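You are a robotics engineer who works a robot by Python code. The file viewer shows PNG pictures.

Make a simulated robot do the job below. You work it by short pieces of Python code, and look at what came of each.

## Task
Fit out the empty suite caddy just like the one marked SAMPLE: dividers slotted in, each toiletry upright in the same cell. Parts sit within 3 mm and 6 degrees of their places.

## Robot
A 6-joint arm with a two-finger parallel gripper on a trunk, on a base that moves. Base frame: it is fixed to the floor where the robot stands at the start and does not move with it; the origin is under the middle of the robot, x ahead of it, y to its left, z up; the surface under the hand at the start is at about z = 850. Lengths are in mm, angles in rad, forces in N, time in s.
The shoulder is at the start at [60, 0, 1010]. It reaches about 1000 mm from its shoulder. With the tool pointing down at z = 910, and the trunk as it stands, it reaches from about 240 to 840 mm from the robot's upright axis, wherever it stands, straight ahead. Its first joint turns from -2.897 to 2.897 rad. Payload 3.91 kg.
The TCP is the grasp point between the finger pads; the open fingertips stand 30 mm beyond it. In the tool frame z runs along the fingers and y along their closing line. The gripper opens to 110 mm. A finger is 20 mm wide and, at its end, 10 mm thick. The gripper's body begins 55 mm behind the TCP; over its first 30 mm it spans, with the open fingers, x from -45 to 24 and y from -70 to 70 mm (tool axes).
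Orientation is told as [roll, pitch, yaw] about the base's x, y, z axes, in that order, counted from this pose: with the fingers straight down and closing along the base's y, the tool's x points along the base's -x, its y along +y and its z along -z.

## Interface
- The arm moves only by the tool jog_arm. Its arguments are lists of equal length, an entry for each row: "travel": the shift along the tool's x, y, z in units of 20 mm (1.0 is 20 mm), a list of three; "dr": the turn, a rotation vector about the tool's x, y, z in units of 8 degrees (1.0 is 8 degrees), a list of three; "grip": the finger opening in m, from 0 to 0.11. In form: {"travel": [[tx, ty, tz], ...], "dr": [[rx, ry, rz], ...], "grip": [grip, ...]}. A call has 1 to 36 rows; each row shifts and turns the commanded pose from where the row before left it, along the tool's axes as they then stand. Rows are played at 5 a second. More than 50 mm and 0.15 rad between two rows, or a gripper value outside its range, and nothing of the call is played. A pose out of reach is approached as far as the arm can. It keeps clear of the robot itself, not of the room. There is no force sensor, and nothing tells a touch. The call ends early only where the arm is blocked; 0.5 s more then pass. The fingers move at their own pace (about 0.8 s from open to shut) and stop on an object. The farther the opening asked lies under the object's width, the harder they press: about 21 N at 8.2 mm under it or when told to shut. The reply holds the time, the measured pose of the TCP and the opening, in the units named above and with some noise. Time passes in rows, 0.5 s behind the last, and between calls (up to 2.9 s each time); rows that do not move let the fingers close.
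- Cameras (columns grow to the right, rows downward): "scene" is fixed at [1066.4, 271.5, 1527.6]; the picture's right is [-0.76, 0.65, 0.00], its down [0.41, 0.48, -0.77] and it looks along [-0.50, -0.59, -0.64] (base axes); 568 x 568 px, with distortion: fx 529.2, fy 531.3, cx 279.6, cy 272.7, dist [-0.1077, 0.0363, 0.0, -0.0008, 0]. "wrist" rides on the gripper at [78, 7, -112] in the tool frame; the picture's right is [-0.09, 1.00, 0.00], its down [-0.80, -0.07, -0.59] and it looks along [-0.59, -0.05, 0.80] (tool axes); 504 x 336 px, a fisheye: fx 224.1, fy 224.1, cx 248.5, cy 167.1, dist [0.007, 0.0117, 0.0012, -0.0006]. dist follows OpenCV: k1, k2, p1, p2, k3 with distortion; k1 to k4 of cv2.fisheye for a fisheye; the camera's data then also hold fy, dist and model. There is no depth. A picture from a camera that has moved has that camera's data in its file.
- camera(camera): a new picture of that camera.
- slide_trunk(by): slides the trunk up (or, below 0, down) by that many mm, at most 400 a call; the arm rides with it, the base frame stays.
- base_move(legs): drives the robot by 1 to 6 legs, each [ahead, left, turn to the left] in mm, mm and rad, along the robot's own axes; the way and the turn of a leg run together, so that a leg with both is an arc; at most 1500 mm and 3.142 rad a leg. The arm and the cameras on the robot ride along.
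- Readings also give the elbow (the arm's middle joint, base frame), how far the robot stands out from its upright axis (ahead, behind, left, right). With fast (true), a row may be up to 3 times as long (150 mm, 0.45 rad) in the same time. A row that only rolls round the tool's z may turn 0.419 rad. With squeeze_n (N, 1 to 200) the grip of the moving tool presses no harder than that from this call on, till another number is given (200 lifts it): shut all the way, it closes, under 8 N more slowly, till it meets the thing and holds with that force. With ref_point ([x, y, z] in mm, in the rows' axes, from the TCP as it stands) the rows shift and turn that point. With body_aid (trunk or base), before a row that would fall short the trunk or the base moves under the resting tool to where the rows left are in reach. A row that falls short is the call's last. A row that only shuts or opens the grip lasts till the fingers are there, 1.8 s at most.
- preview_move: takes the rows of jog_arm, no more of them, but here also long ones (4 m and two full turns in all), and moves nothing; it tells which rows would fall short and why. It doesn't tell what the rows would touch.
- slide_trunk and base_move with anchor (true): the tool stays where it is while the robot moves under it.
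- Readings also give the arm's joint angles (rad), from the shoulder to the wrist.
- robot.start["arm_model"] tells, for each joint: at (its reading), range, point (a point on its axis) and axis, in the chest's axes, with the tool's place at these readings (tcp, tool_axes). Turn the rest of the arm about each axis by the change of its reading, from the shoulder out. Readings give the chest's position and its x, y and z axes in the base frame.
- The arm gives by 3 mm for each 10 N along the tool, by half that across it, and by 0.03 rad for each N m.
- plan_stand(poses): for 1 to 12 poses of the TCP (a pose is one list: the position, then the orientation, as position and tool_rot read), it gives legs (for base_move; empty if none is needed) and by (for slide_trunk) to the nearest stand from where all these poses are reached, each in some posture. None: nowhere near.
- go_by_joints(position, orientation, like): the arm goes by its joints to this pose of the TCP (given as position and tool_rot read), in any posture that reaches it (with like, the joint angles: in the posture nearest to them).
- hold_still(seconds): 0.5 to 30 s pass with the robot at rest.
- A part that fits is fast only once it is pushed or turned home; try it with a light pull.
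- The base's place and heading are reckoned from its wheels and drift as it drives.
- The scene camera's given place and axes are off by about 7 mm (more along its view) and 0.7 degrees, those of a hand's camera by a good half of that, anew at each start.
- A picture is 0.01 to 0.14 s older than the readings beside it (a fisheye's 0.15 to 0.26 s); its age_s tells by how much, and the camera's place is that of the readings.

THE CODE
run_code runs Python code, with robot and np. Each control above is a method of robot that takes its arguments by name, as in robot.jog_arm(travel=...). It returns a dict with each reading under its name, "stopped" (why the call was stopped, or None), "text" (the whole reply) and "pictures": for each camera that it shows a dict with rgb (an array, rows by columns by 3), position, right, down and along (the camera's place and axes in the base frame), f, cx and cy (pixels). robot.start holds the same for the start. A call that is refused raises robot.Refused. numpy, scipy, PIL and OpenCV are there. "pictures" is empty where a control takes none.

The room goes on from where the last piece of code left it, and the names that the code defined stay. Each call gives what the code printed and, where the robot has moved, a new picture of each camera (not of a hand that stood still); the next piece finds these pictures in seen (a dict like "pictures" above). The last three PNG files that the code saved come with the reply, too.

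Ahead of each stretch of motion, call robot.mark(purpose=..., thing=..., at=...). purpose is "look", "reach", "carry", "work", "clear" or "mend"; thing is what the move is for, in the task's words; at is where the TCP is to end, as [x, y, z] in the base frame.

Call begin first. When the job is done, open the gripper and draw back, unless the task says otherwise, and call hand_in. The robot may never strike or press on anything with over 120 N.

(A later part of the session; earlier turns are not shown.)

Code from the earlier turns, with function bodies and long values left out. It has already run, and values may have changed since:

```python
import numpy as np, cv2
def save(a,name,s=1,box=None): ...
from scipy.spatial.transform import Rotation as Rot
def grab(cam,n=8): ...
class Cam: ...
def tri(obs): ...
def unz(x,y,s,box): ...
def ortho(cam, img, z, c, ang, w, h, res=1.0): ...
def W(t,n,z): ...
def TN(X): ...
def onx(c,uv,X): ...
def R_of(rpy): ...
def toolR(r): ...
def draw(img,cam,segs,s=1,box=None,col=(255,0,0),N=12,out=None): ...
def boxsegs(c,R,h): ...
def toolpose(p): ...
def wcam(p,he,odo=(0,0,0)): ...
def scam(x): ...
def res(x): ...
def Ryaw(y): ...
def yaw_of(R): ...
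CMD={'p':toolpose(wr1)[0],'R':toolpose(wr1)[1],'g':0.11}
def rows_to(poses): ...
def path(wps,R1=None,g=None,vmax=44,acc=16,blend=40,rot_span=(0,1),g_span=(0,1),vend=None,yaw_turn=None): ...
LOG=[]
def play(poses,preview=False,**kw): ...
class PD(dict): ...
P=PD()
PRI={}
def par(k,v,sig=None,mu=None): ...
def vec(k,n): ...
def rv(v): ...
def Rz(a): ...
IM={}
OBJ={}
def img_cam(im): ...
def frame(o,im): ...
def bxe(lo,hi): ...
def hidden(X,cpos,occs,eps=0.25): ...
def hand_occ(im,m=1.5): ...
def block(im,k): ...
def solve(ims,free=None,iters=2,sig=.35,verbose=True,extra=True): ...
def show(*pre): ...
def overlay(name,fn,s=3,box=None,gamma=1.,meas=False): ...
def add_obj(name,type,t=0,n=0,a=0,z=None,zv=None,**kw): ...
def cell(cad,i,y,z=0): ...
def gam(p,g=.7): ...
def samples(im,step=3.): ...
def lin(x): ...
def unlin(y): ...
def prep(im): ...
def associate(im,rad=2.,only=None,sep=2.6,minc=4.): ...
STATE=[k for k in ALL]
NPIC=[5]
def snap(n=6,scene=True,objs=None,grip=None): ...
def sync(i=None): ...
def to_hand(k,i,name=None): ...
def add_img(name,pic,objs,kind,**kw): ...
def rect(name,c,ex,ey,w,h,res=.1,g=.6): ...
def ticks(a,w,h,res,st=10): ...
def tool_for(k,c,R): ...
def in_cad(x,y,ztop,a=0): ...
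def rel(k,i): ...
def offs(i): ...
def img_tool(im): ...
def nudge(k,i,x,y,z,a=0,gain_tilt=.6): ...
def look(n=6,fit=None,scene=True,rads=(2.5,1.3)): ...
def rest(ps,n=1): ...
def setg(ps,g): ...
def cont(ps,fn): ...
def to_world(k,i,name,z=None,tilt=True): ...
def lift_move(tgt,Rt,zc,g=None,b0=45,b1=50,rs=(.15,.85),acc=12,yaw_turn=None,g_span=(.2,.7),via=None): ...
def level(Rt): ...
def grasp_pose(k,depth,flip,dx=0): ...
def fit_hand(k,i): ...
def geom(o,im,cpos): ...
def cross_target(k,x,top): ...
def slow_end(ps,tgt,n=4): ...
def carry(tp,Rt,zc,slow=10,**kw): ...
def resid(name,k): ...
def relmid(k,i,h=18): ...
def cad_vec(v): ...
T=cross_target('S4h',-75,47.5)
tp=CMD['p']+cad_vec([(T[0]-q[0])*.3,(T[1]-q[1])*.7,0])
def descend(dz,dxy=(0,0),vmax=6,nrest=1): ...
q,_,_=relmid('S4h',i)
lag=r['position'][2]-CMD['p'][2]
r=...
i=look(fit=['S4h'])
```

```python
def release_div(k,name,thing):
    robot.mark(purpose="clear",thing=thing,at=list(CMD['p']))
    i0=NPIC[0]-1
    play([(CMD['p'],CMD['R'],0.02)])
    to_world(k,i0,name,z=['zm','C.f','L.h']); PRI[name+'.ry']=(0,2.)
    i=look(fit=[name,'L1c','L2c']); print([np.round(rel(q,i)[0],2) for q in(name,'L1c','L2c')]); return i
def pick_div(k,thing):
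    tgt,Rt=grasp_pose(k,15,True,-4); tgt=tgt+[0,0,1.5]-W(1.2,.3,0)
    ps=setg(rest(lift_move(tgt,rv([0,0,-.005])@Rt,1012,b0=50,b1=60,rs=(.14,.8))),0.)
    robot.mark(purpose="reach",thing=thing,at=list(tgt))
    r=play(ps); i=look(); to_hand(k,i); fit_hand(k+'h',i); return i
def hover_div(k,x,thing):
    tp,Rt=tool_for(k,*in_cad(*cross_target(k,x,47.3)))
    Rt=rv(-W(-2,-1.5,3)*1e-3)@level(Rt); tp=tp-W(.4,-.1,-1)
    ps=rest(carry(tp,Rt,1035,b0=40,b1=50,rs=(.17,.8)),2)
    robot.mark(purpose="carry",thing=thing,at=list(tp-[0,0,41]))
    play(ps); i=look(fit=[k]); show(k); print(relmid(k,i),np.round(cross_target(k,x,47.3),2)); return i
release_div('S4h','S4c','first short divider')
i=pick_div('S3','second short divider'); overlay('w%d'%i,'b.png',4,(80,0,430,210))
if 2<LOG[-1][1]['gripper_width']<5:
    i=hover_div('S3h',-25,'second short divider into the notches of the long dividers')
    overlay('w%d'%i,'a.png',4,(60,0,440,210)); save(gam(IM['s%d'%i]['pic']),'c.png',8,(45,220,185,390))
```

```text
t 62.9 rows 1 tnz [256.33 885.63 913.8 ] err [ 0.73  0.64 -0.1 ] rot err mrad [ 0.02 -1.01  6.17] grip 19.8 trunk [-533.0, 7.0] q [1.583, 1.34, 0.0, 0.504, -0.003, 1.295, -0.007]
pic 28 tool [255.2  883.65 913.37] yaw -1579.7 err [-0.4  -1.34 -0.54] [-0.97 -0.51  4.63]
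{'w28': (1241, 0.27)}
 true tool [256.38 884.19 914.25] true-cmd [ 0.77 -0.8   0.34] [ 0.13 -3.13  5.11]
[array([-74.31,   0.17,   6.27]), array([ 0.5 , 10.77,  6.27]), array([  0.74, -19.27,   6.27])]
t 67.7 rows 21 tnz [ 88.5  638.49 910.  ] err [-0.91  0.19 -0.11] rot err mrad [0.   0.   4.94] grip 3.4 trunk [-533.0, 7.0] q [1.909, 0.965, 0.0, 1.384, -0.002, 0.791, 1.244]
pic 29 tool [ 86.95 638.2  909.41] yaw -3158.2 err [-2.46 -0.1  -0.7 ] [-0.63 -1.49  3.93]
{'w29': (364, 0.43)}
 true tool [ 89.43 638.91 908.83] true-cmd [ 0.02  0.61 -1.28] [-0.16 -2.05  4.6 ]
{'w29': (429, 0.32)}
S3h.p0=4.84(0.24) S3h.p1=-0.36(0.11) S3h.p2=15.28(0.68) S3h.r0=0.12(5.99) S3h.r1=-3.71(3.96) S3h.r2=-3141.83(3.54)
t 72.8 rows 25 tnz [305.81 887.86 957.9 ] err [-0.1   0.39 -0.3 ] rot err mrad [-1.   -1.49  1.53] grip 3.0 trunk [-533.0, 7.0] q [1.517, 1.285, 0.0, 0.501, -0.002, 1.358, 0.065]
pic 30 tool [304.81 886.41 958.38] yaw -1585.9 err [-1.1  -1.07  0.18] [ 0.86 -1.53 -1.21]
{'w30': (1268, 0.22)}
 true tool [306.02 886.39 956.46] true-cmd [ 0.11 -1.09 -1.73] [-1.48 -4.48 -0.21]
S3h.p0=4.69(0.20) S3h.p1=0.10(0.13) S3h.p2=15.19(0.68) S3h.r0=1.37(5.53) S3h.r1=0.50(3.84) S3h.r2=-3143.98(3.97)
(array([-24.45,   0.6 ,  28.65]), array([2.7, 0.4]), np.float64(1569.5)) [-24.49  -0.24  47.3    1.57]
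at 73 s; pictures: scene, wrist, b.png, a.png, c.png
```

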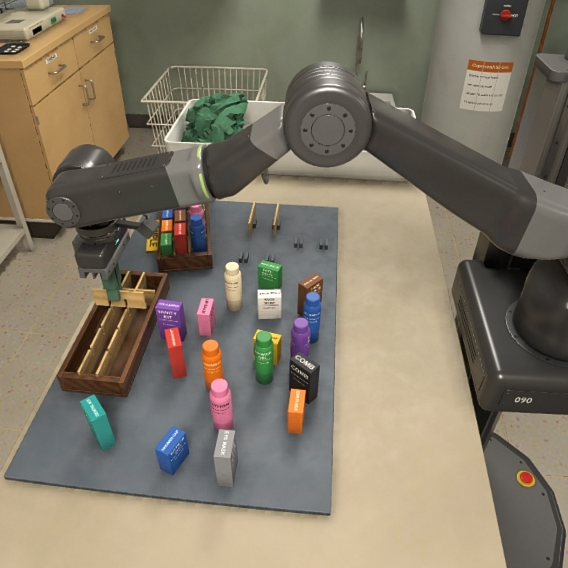

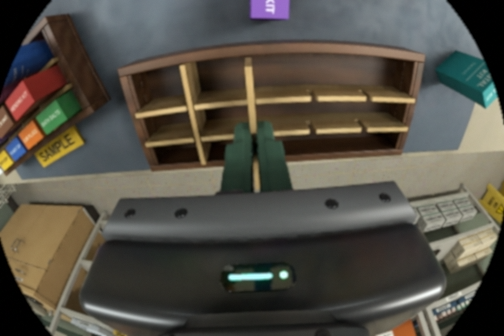

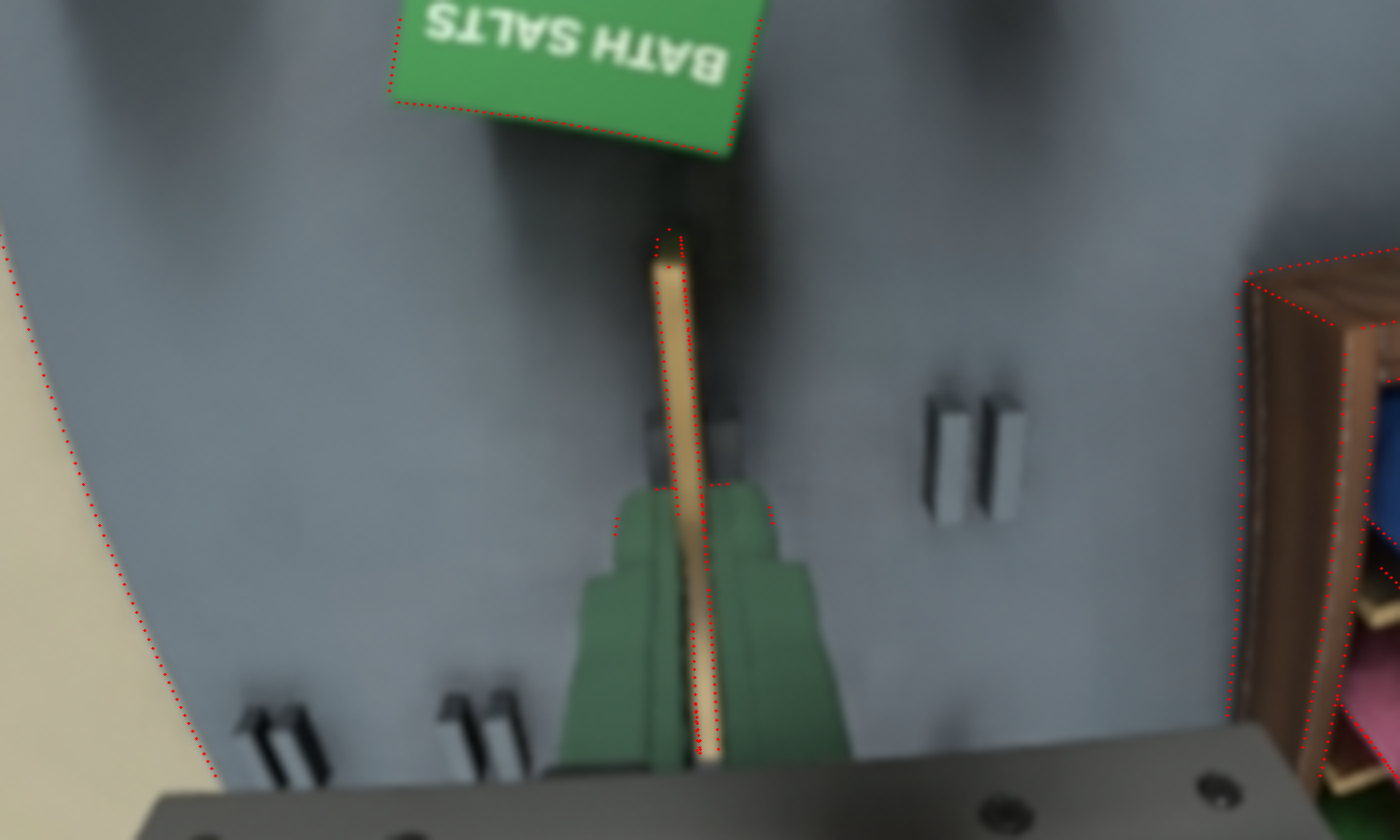

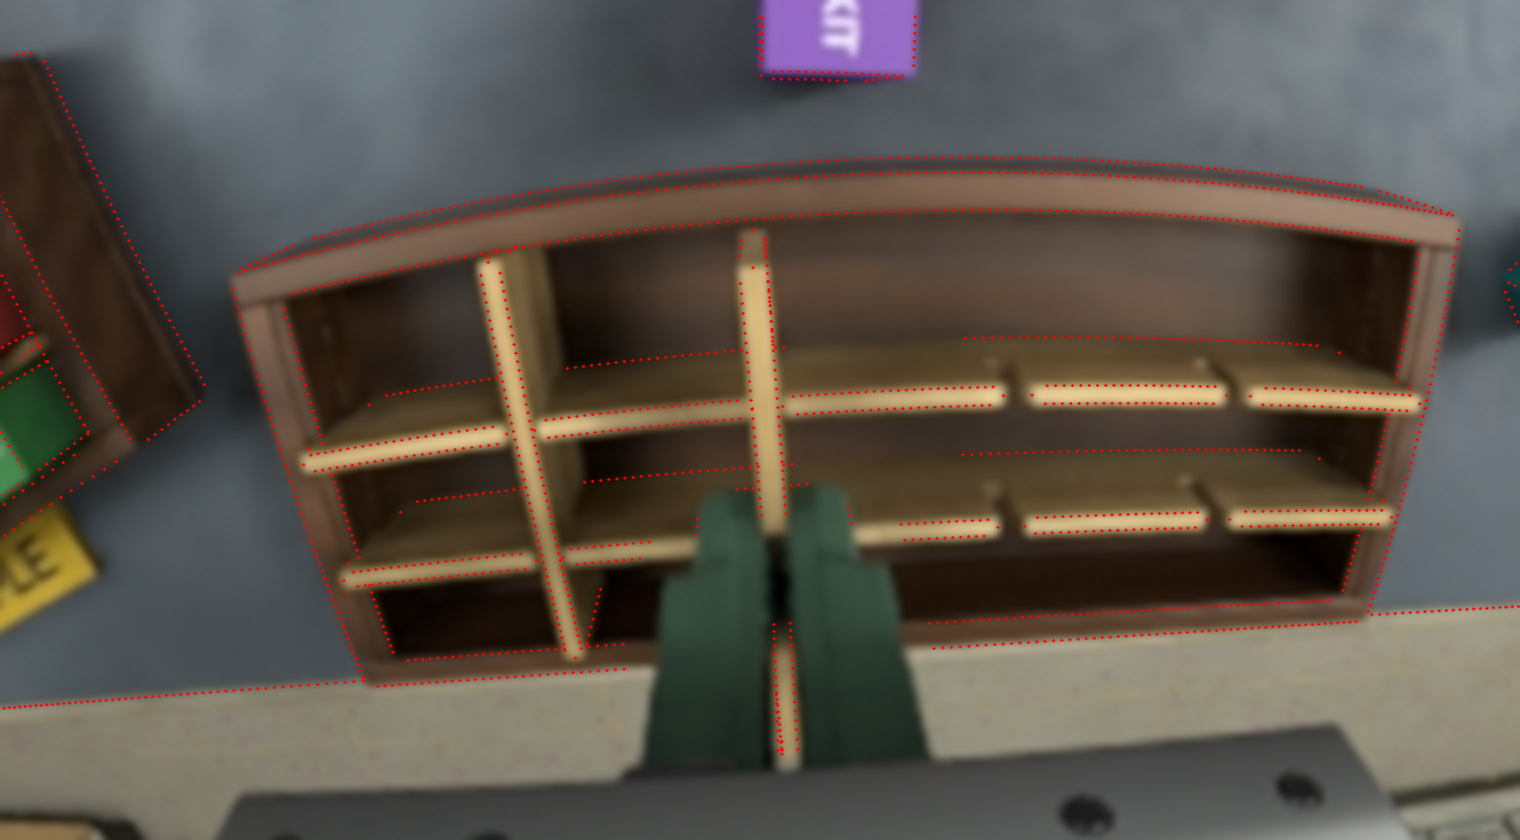

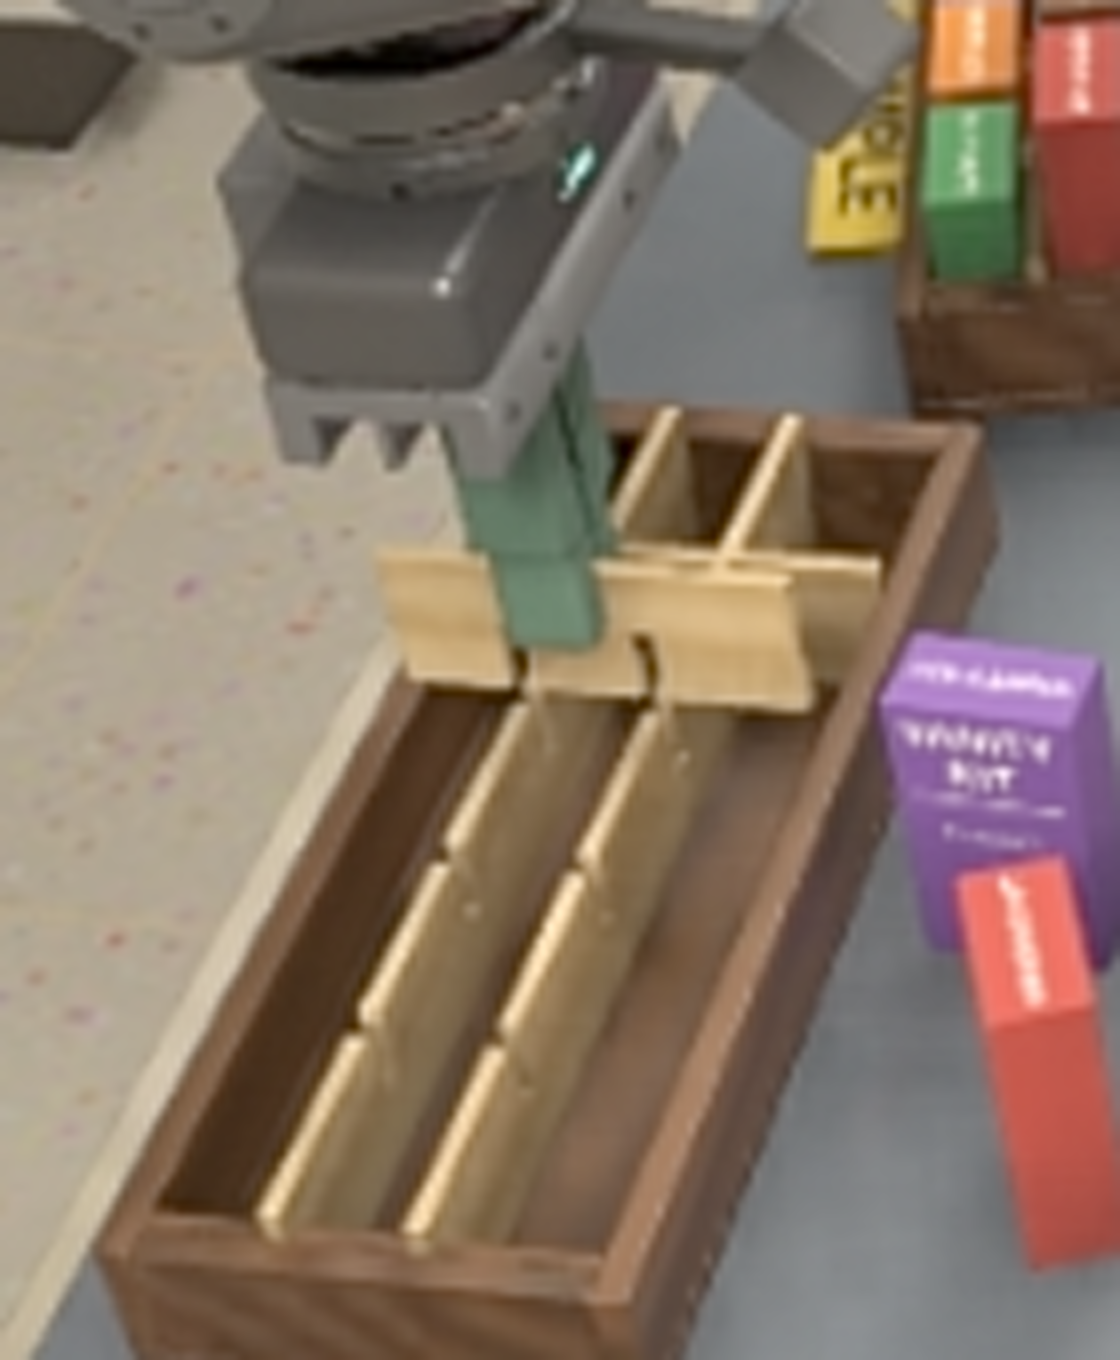

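```python
def insert_div(k,x,i):
    T=cross_target(k,x,0); q,_,_=relmid(k,i)
    # the error left by the long move fades as the arm sinks
    tp,_=img_tool(IM['w%d'%i]); e=frame(OBJ['cad'],None)[1].T@(tp-CMD['p']); fade=.6*(np.array([.4,.3,0])-e)
    d=np.array(T[:2])-q[:2]-fade[:2]; print('corr',d)
    descend(q[2]-9,d,vmax=7,nrest=2); i=look(); q,_,_=relmid(k,i); d=np.array(T[:2])-q[:2]; print(relmid(k,i),d)
    if np.abs(d).max()>.9 or q[2]>11.5: return i,False
    r=descend(8,d*.7,vmax=4,nrest=0)
    if r['position'][2]-CMD['p'][2]>2.5: return look(),False
    descend(q[2]-8+11.7+2.5,vmax=6,nrest=1)
    i=look(fit=[k]); print(relmid(k,i)); return i,relmid(k,i)[0][2]<-10.3
i,ok=insert_div('S3h',-25,i); print(ok)
overlay('w%d'%i,'a.png',4,(60,0,440,210)); save(gam(IM['s%d'%i]['pic']),'c.png',8,(45,220,185,390))
```

```text
corr [-0.22 -0.36]
t 74.3 rows 7 tnz [305.33 888.37 938.3 ] err [-0.35  0.53 -0.24] rot err mrad [-1.   -1.49  1.53] grip 3.0 trunk [-533.0, 7.0] q [1.517, 1.311, 0.0, 0.501, -0.002, 1.333, 0.065]
pic 31 tool [305.33 887.33 937.78] yaw -1585.0 err [-0.35 -0.5  -0.76] [-1.73 -2.02 -0.29]
{'w31': (1312, 0.22)}
 true tool [306.22 887.31 937.72] true-cmd [ 0.53 -0.53 -0.83] [-2.63 -4.71 -0.67]
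(array([-24.24,  -0.36,   9.9 ]), array([2.9, 1.6]), np.float64(1569.0)) [-0.24  0.12]
t 75.3 rows 4 tnz [305.8  887.44 930.5 ] err [ 0.29 -0.31 -0.04] rot err mrad [-1.   -1.49  1.53] grip 3.0 trunk [-533.0, 7.0] q [1.517, 1.316, 0.0, 0.508, -0.002, 1.318, 0.065]
t 76.6 rows 6 tnz [305.23 887.03 917.3 ] err [-0.28 -0.72  2.86] rot err mrad [-3.97 -3.53 -1.47] grip 3.0 trunk [-533.0, 7.0] q [1.518, 1.333, 0.0, 0.508, -0.002, 1.3, 0.065]
pic 32 tool [305.61 888.1  918.7 ] yaw -1585.2 err [0.1  0.35 4.26] [-2.96 -3.88 -0.48]
{'w32': (1281, 0.32)}
 true tool [306.71 887.05 917.57] true-cmd [ 1.2  -0.69  3.13] [-2.99 -9.84 -2.79]
(array([-23.88,  -0.04, -10.29]), array([7.9, 1.1]), np.float64(1568.2))
False
at 77 s; pictures: scene, wrist, a.png, c.png
```

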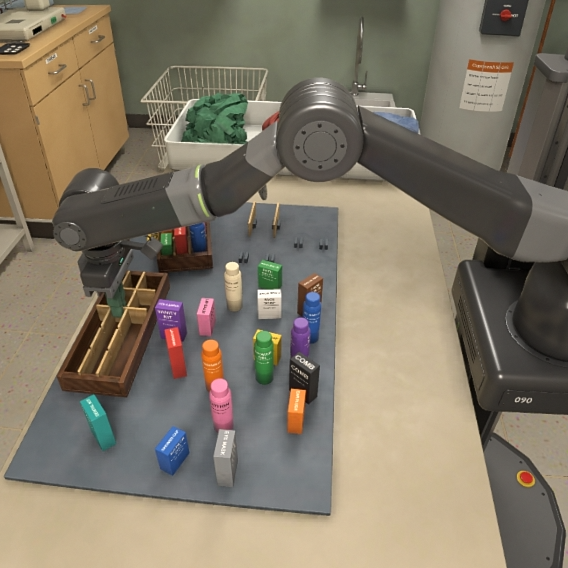

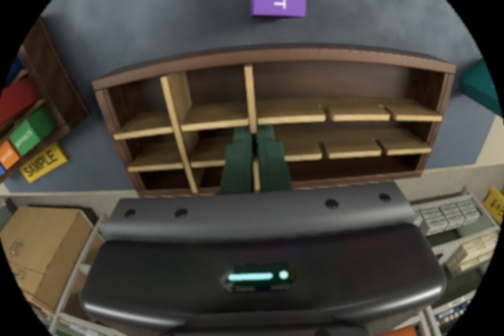

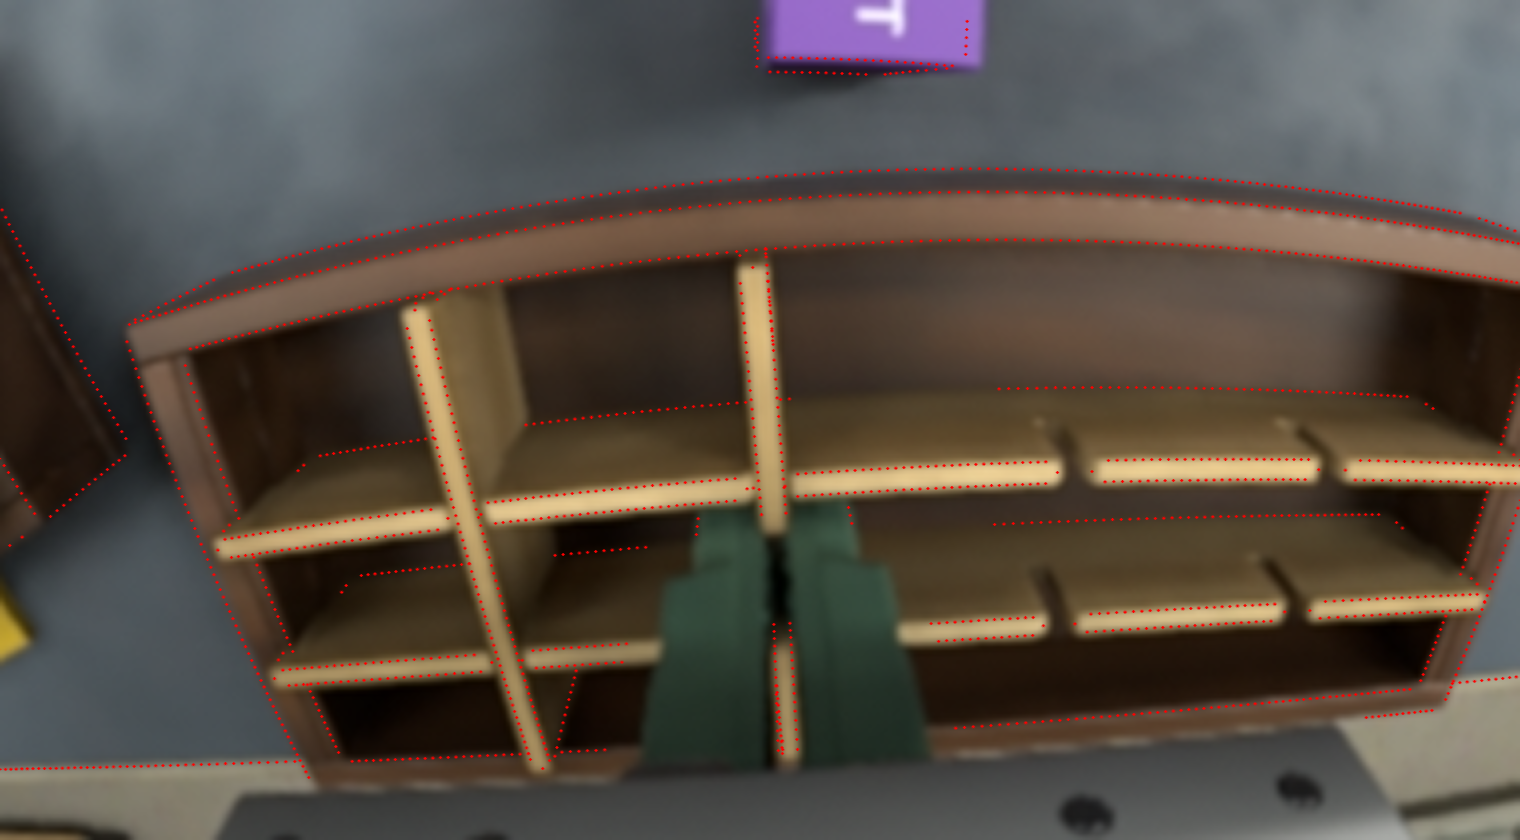

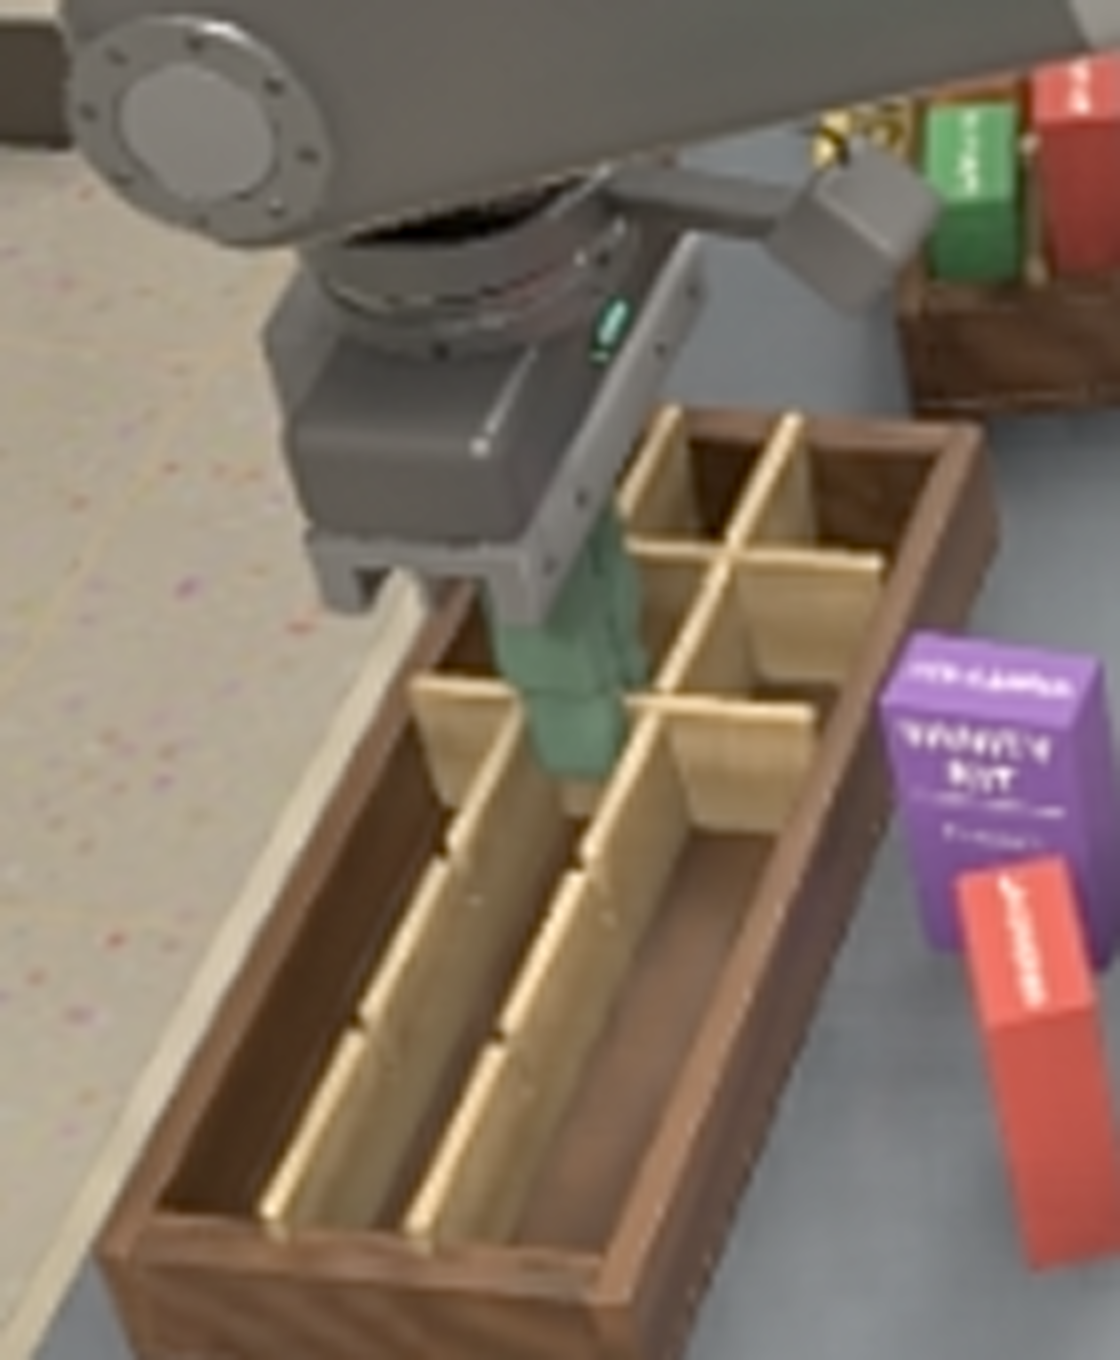

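```python
def refit(i,objs,rads=(3,2,1.3),scene=False):
    nm='w%d'%i; ims=[nm]+(['s%d'%i] if scene else [])
    for rad in rads:
        for n in ims: associate(IM[n],rad)
        solve(ims,free=lambda q:q.startswith(nm+'.') or any(q.startswith(k+'.') for k in objs),verbose=rad==rads[-1])
    tp,R=img_tool(IM[nm]); print(' true tool',TN(tp),'true-cmd',TN(tp-CMD['p']),TN(Rot.from_matrix(R@CMD['R'].T).as_rotvec()*1e3))
for j in range(3): P['w32.p%d'%j]=0;P['w32.r%d'%j]=0
refit(32,['L1c','L2c','S4c','S3h'])
print(relmid('S3h',32),[np.round(rel(q,32)[0],2) for q in('S4c','L1c','L2c')])
overlay('w32','a.png',4,(60,0,440,210))
d=np.abs(IM['s32']['pic']['f32']-IM['s30']['pic']['f32']).mean(2); save(np.clip(d*6,0,255).astype(np.uint8),'b.png',6,(45,240,195,410))
```

```text
{'w32': (1273, 0.23)}
 true tool [305.27 886.96 917.48] true-cmd [-0.24 -0.79  3.04] [-3.52 -6.12 -1.7 ]
(array([-25.21,   0.02, -10.37]), array([4.2, 1.6]), np.float64(1569.2)) [array([-75.89,  -0.18,   6.27]), array([-0.3 , 10.85,  6.27]), array([ -0.11, -19.13,   6.27])]
at 77 s; pictures: a.png, b.png
```

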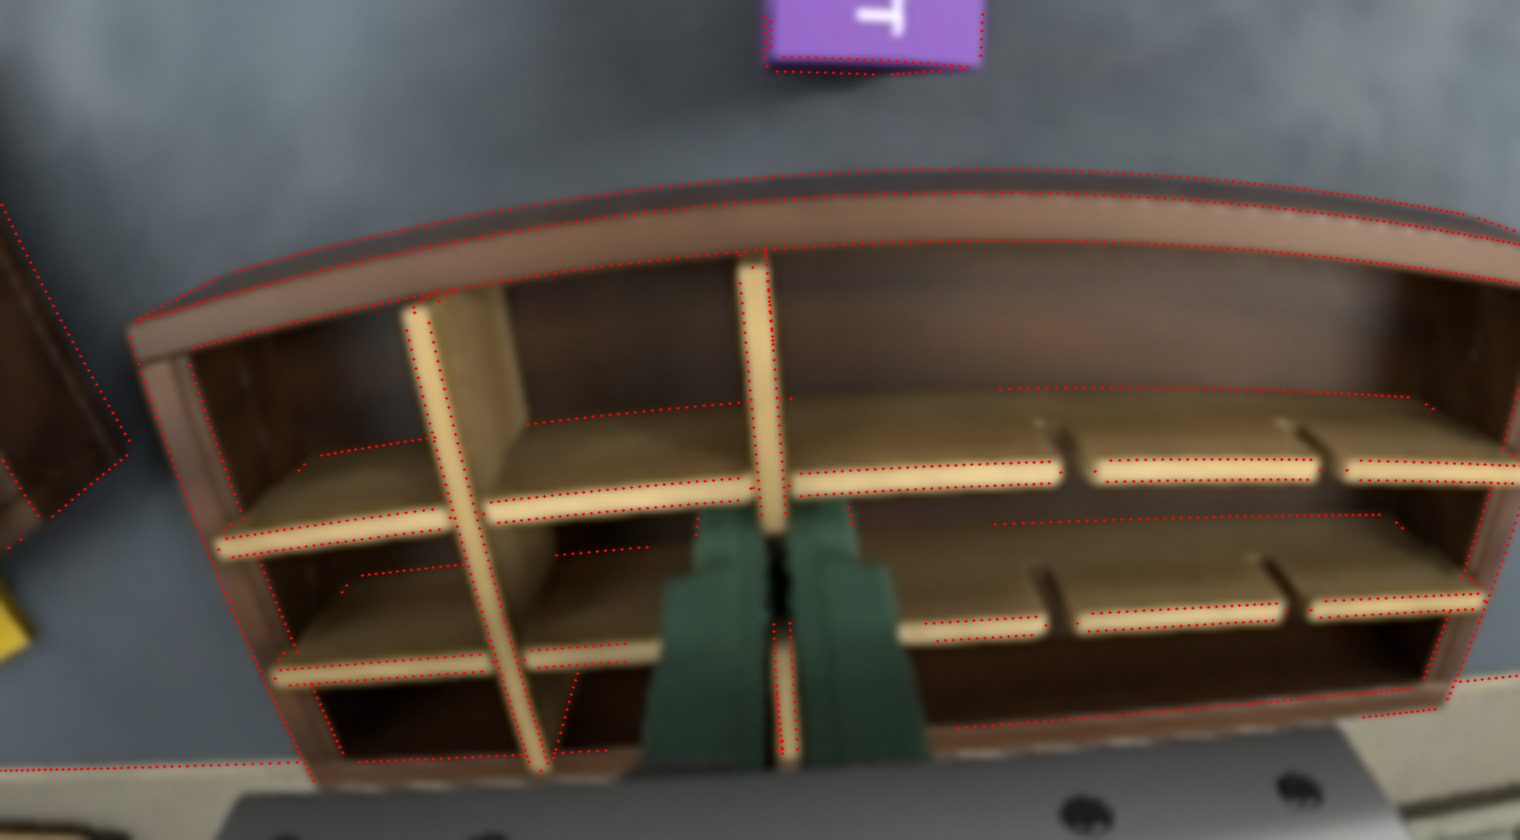

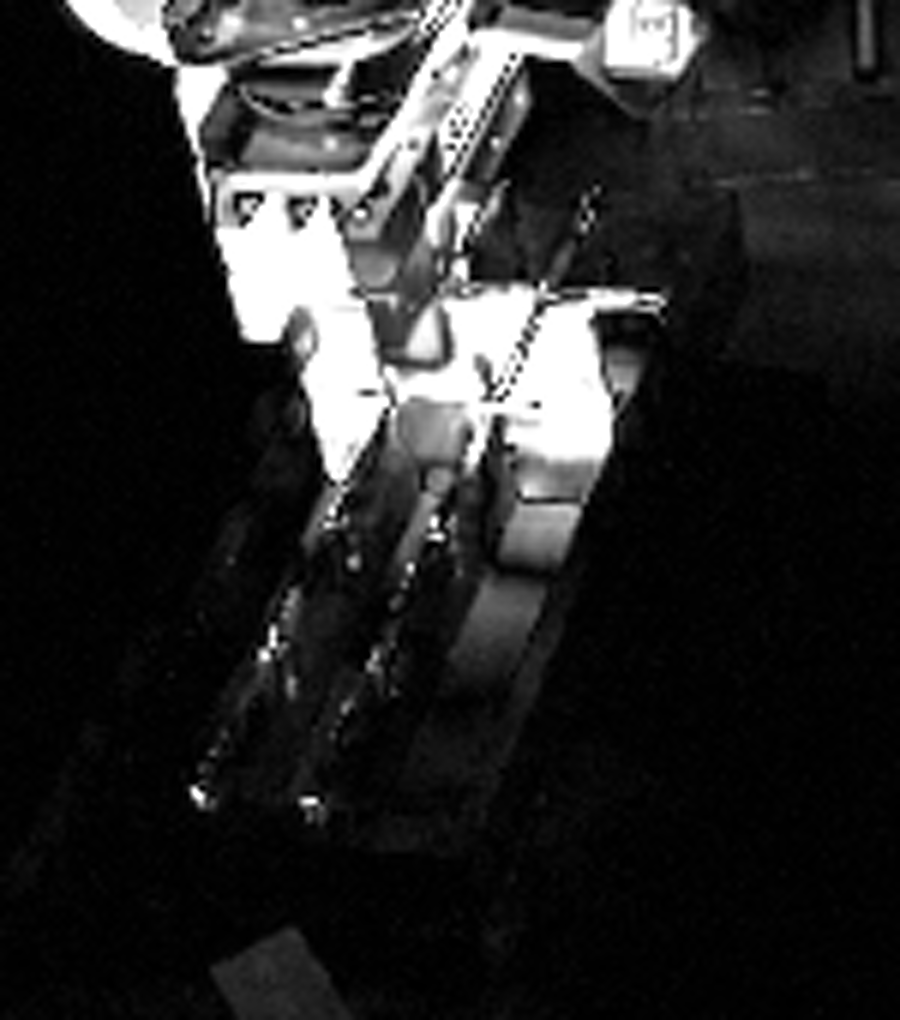

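```python
def release_div(k,name,thing):
    robot.mark(purpose="clear",thing=thing,at=list(CMD['p']))
    i0=NPIC[0]-1
    play([(CMD['p'],CMD['R'],0.02)])
    to_world(k,i0,name,z=['zm','C.f','L.h']); PRI[name+'.ry']=(0,2.)
    G=[q for q in STATE if q[-1]=='c' and q[0] in 'LS']
    i=look(fit=G); print({q:np.round(rel(q,i)[0][:2],2) for q in G}); return i
i=release_div('S3h','S3c','second short divider'); overlay('w%d'%i,'b.png',4,(60,0,440,210))
i=pick_div('S2','third short divider')
if 2<LOG[-1][1]['gripper_width']<5:
    i=hover_div('S2h',25,'third short divider into the notches of the long dividers')
    overlay('w%d'%i,'a.png',4,(60,0,440,210)); save(gam(IM['s%d'%i]['pic']),'c.png',8,(45,220,185,400))
```

```text
t 77.4 rows 1 tnz [303.89 887.12 915.6 ] err [-1.62 -0.63  1.16] rot err mrad [-4.   -1.53 -1.47] grip 20.1 trunk [-533.0, 7.0] q [1.518, 1.337, 0.0, 0.51, 0.0, 1.295, 0.065]
pic 33 tool [304.21 887.1  915.05] yaw -1586.5 err [-1.3  -0.65  0.61] [-0.14 -0.28 -1.76]
{'w33': (1322, 0.24)}
 true tool [305.02 886.66 914.09] true-cmd [-0.49 -1.09 -0.35] [-1.56 -3.43 -1.88]
{'L1c': array([-0.24, 10.92]), 'L2c': array([ -0.29, -19.09]), 'S3c': array([-25.21,  -0.38]), 'S4c': array([-75.89,  -0.12])}
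t 82.2 rows 22 tnz [-44.84 692.26 910.  ] err [-3.48  1.12 -0.11] rot err mrad [0.94 3.02 5.1 ] grip 3.2 trunk [-533.0, 7.0] q [2.075, 1.154, 0.0, 0.937, 0.003, 1.051, 1.079]
pic 34 tool [-44.37 690.24 910.16] yaw -3159.2 err [-3.02 -0.9   0.05] [-1.33  1.6   4.07]
{'w34': (522, 0.33)}
 true tool [-42.76 689.45 909.05] true-cmd [-1.41 -1.69 -1.06] [2.68 2.29 3.33]
{'w34': (488, 0.38)}
S2h.p0=6.14(0.41) S2h.p1=0.00(0.40) S2h.p2=15.72(0.58) S2h.r0=0.09(5.96) S2h.r1=0.00(6.00) S2h.r2=-3141.59(10.00)
t 87.5 rows 26 tnz [354.44 890.11 957.2 ] err [-0.43  0.71 -1.44] rot err mrad [ 0.   -1.46  1.7 ] grip 3.0 trunk [-533.0, 7.0] q [1.452, 1.292, 0.0, 0.485, -0.002, 1.365, 0.133]
pic 35 tool [355.65 889.55 956.69] yaw -1588.4 err [ 0.78  0.14 -1.95] [-1.97 -0.98  1.45]
{'w35': (1298, 0.25)}
 true tool [355.19 889.97 956.96] true-cmd [ 0.32  0.57 -1.68] [-1.   -3.01  1.07]
S2h.p0=6.42(0.20) S2h.p1=0.04(0.10) S2h.p2=15.55(0.65) S2h.r0=1.30(5.51) S2h.r1=0.92(3.81) S2h.r2=-3145.43(3.26)
(array([24.78, -0.49, 28.8 ]), array([ 0.9, -0.1]), np.float64(1564.1)) [24.84 -0.12 47.3   1.57]
at 88 s; pictures: scene, wrist, b.png, a.png, c.png
```

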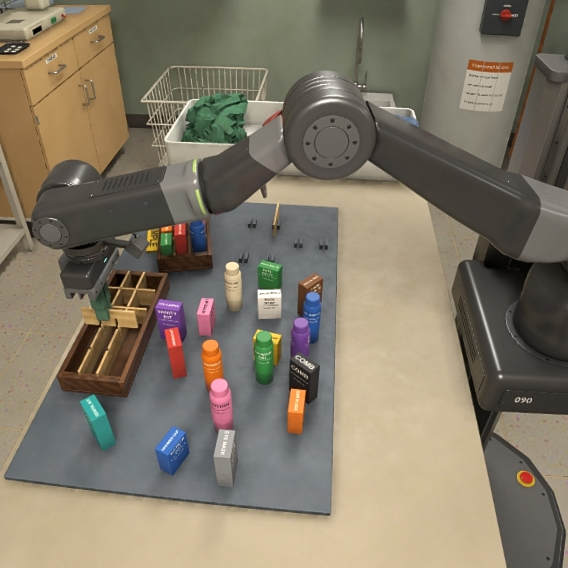

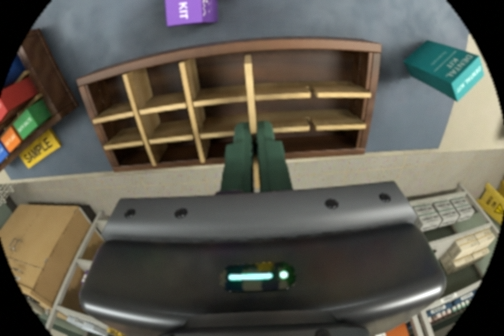

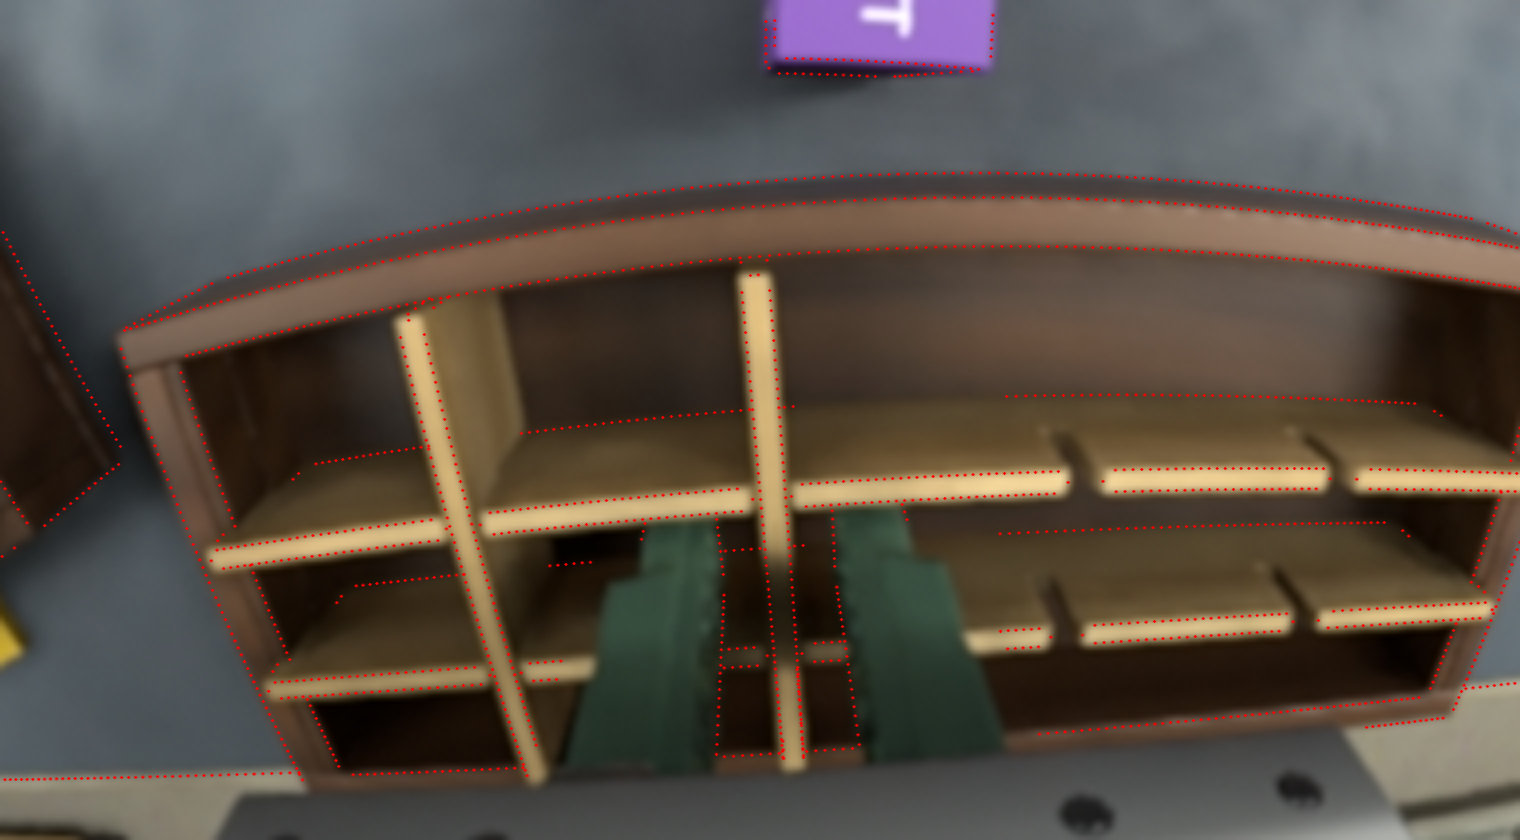

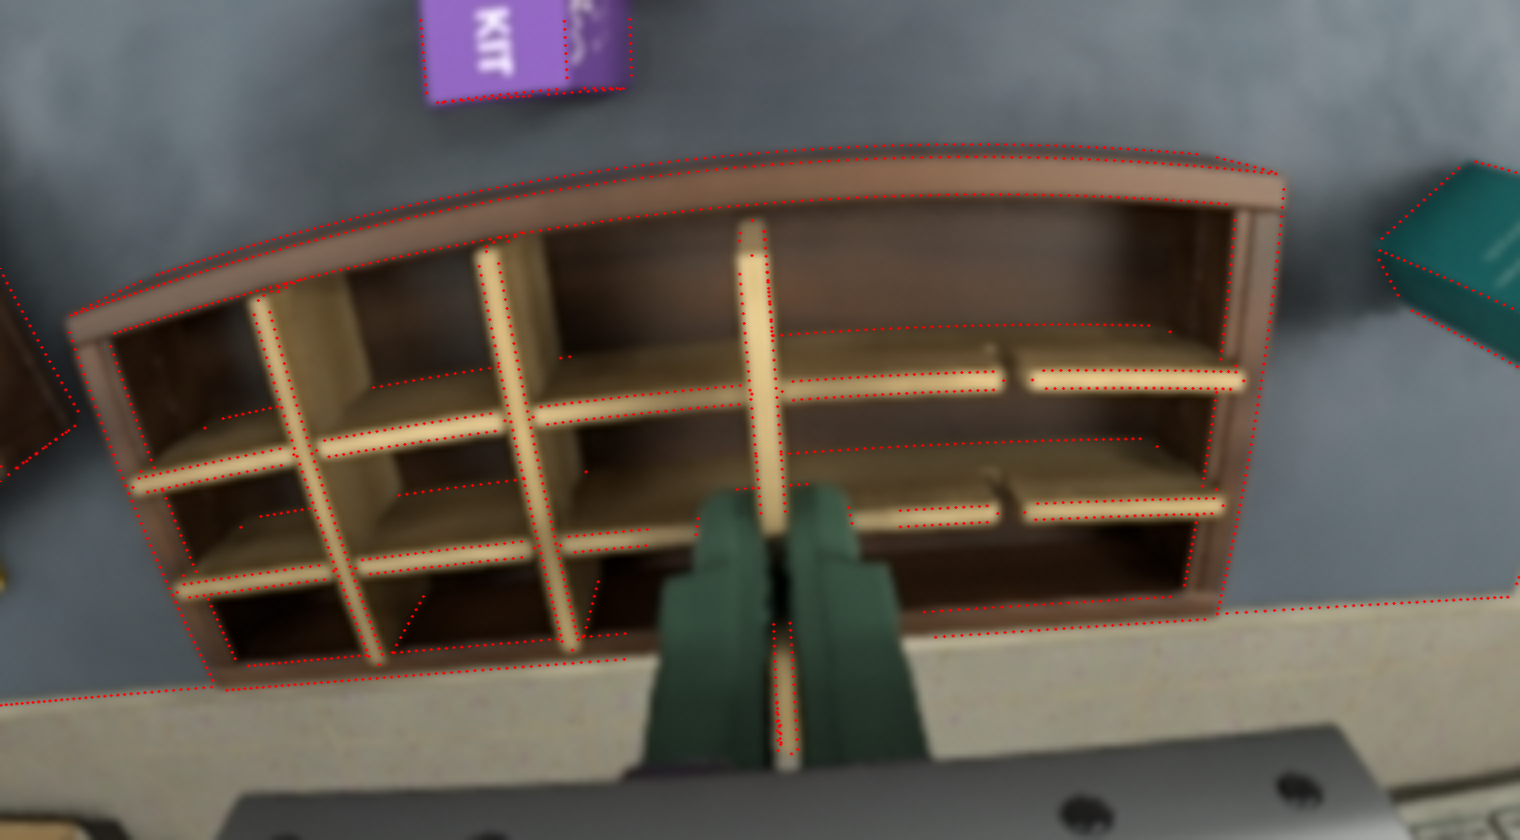

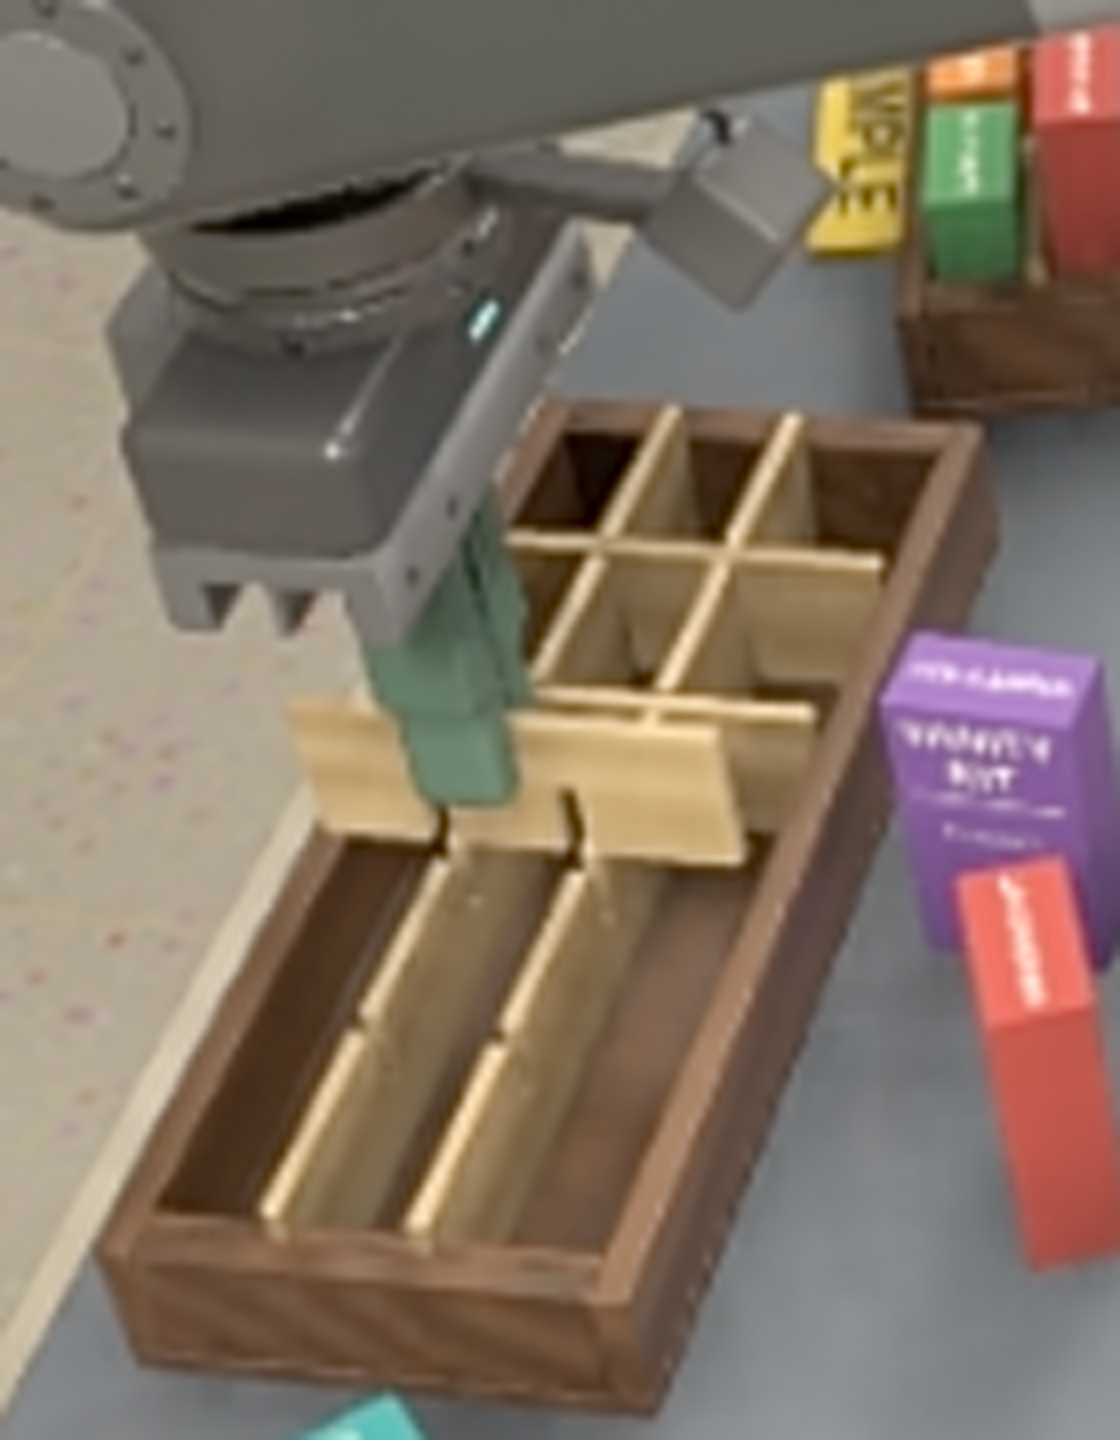

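```python
def insert_div(k,x,i,by=0):
    T=np.array(cross_target(k,x,0)); T[1]+=by; q,_,_=relmid(k,i)
    tp,_=img_tool(IM['w%d'%i]); e=frame(OBJ['cad'],None)[1].T@(tp-CMD['p']); fade=.4*(np.array([.3,.3,0])-e)
    d=T[:2]-q[:2]-fade[:2]; print('corr',d)
    descend(q[2]-9,d,vmax=7,nrest=2); i=look(); q,_,_=relmid(k,i); d=T[:2]-q[:2]; print(relmid(k,i),d)
    if np.abs(d).max()>.9 or q[2]>11.5: return i,False
    r=descend(10,d*.7,vmax=4,nrest=0)
    if r['position'][2]-CMD['p'][2]>2.5: return look(),False
    descend(q[2]-10+11.7+2.,vmax=6,nrest=1)
    G=[q for q in STATE if q[-1]=='c' and q[0] in 'LS']
    i=look(fit=[k]+G); print(relmid(k,i)); return i,relmid(k,i)[0][2]<-9.5
i,ok=insert_div('S2h',25,i,by=.25); print(ok)
overlay('w%d'%i,'a.png',4,(60,0,440,210)); save(gam(IM['s%d'%i]['pic']),'c.png',8,(45,220,185,400))
```

```text
corr [0.07 0.27]
t 89.0 rows 7 tnz [353.73 889.7  938.9 ] err [-1.22  0.57  0.06] rot err mrad [-3.95 -4.53  3.7 ] grip 3.0 trunk [-533.0, 7.0] q [1.45, 1.311, 0.0, 0.497, -0.002, 1.332, 0.134]
pic 36 tool [355.55 889.71 939.51] yaw -1587.2 err [0.6  0.58 0.67] [-4.57 -2.72  2.65]
{'w36': (1356, 0.25)}
 true tool [355.04 888.86 938.38] true-cmd [ 0.1  -0.27 -0.46] [-4.76 -2.93  1.38]
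(array([24.62,  0.49, 10.19]), array([0.8, 3.6]), np.float64(1564.4)) [ 0.22 -0.36]
t 90.3 rows 4 tnz [354.3  890.12 927.5 ] err [-0.79  0.73 -1.34] rot err mrad [-1.98 -2.5   3.7 ] grip 3.0 trunk [-533.0, 7.0] q [1.45, 1.325, 0.0, 0.497, -0.002, 1.318, 0.134]
t 91.4 rows 5 tnz [353.67 890.2  917.1 ] err [-1.43  0.82  2.15] rot err mrad [-3.98 -2.53  3.7 ] grip 3.0 trunk [-533.0, 7.0] q [1.452, 1.339, 0.0, 0.499, -0.002, 1.302, 0.134]
pic 37 tool [353.14 889.79 917.65] yaw -1588.7 err [-1.96  0.4   2.7 ] [-3.74 -3.04  1.21]
{'w37': (1310, 0.21)}
 true tool [354.64 888.91 916.74] true-cmd [-0.45 -0.47  1.79] [-4.56 -1.59  1.32]
(array([ 24.33,   0.51, -11.66]), array([-0.7,  2. ]), np.float64(1566.7))
True
at 91 s; pictures: scene, wrist, a.png, c.png
```

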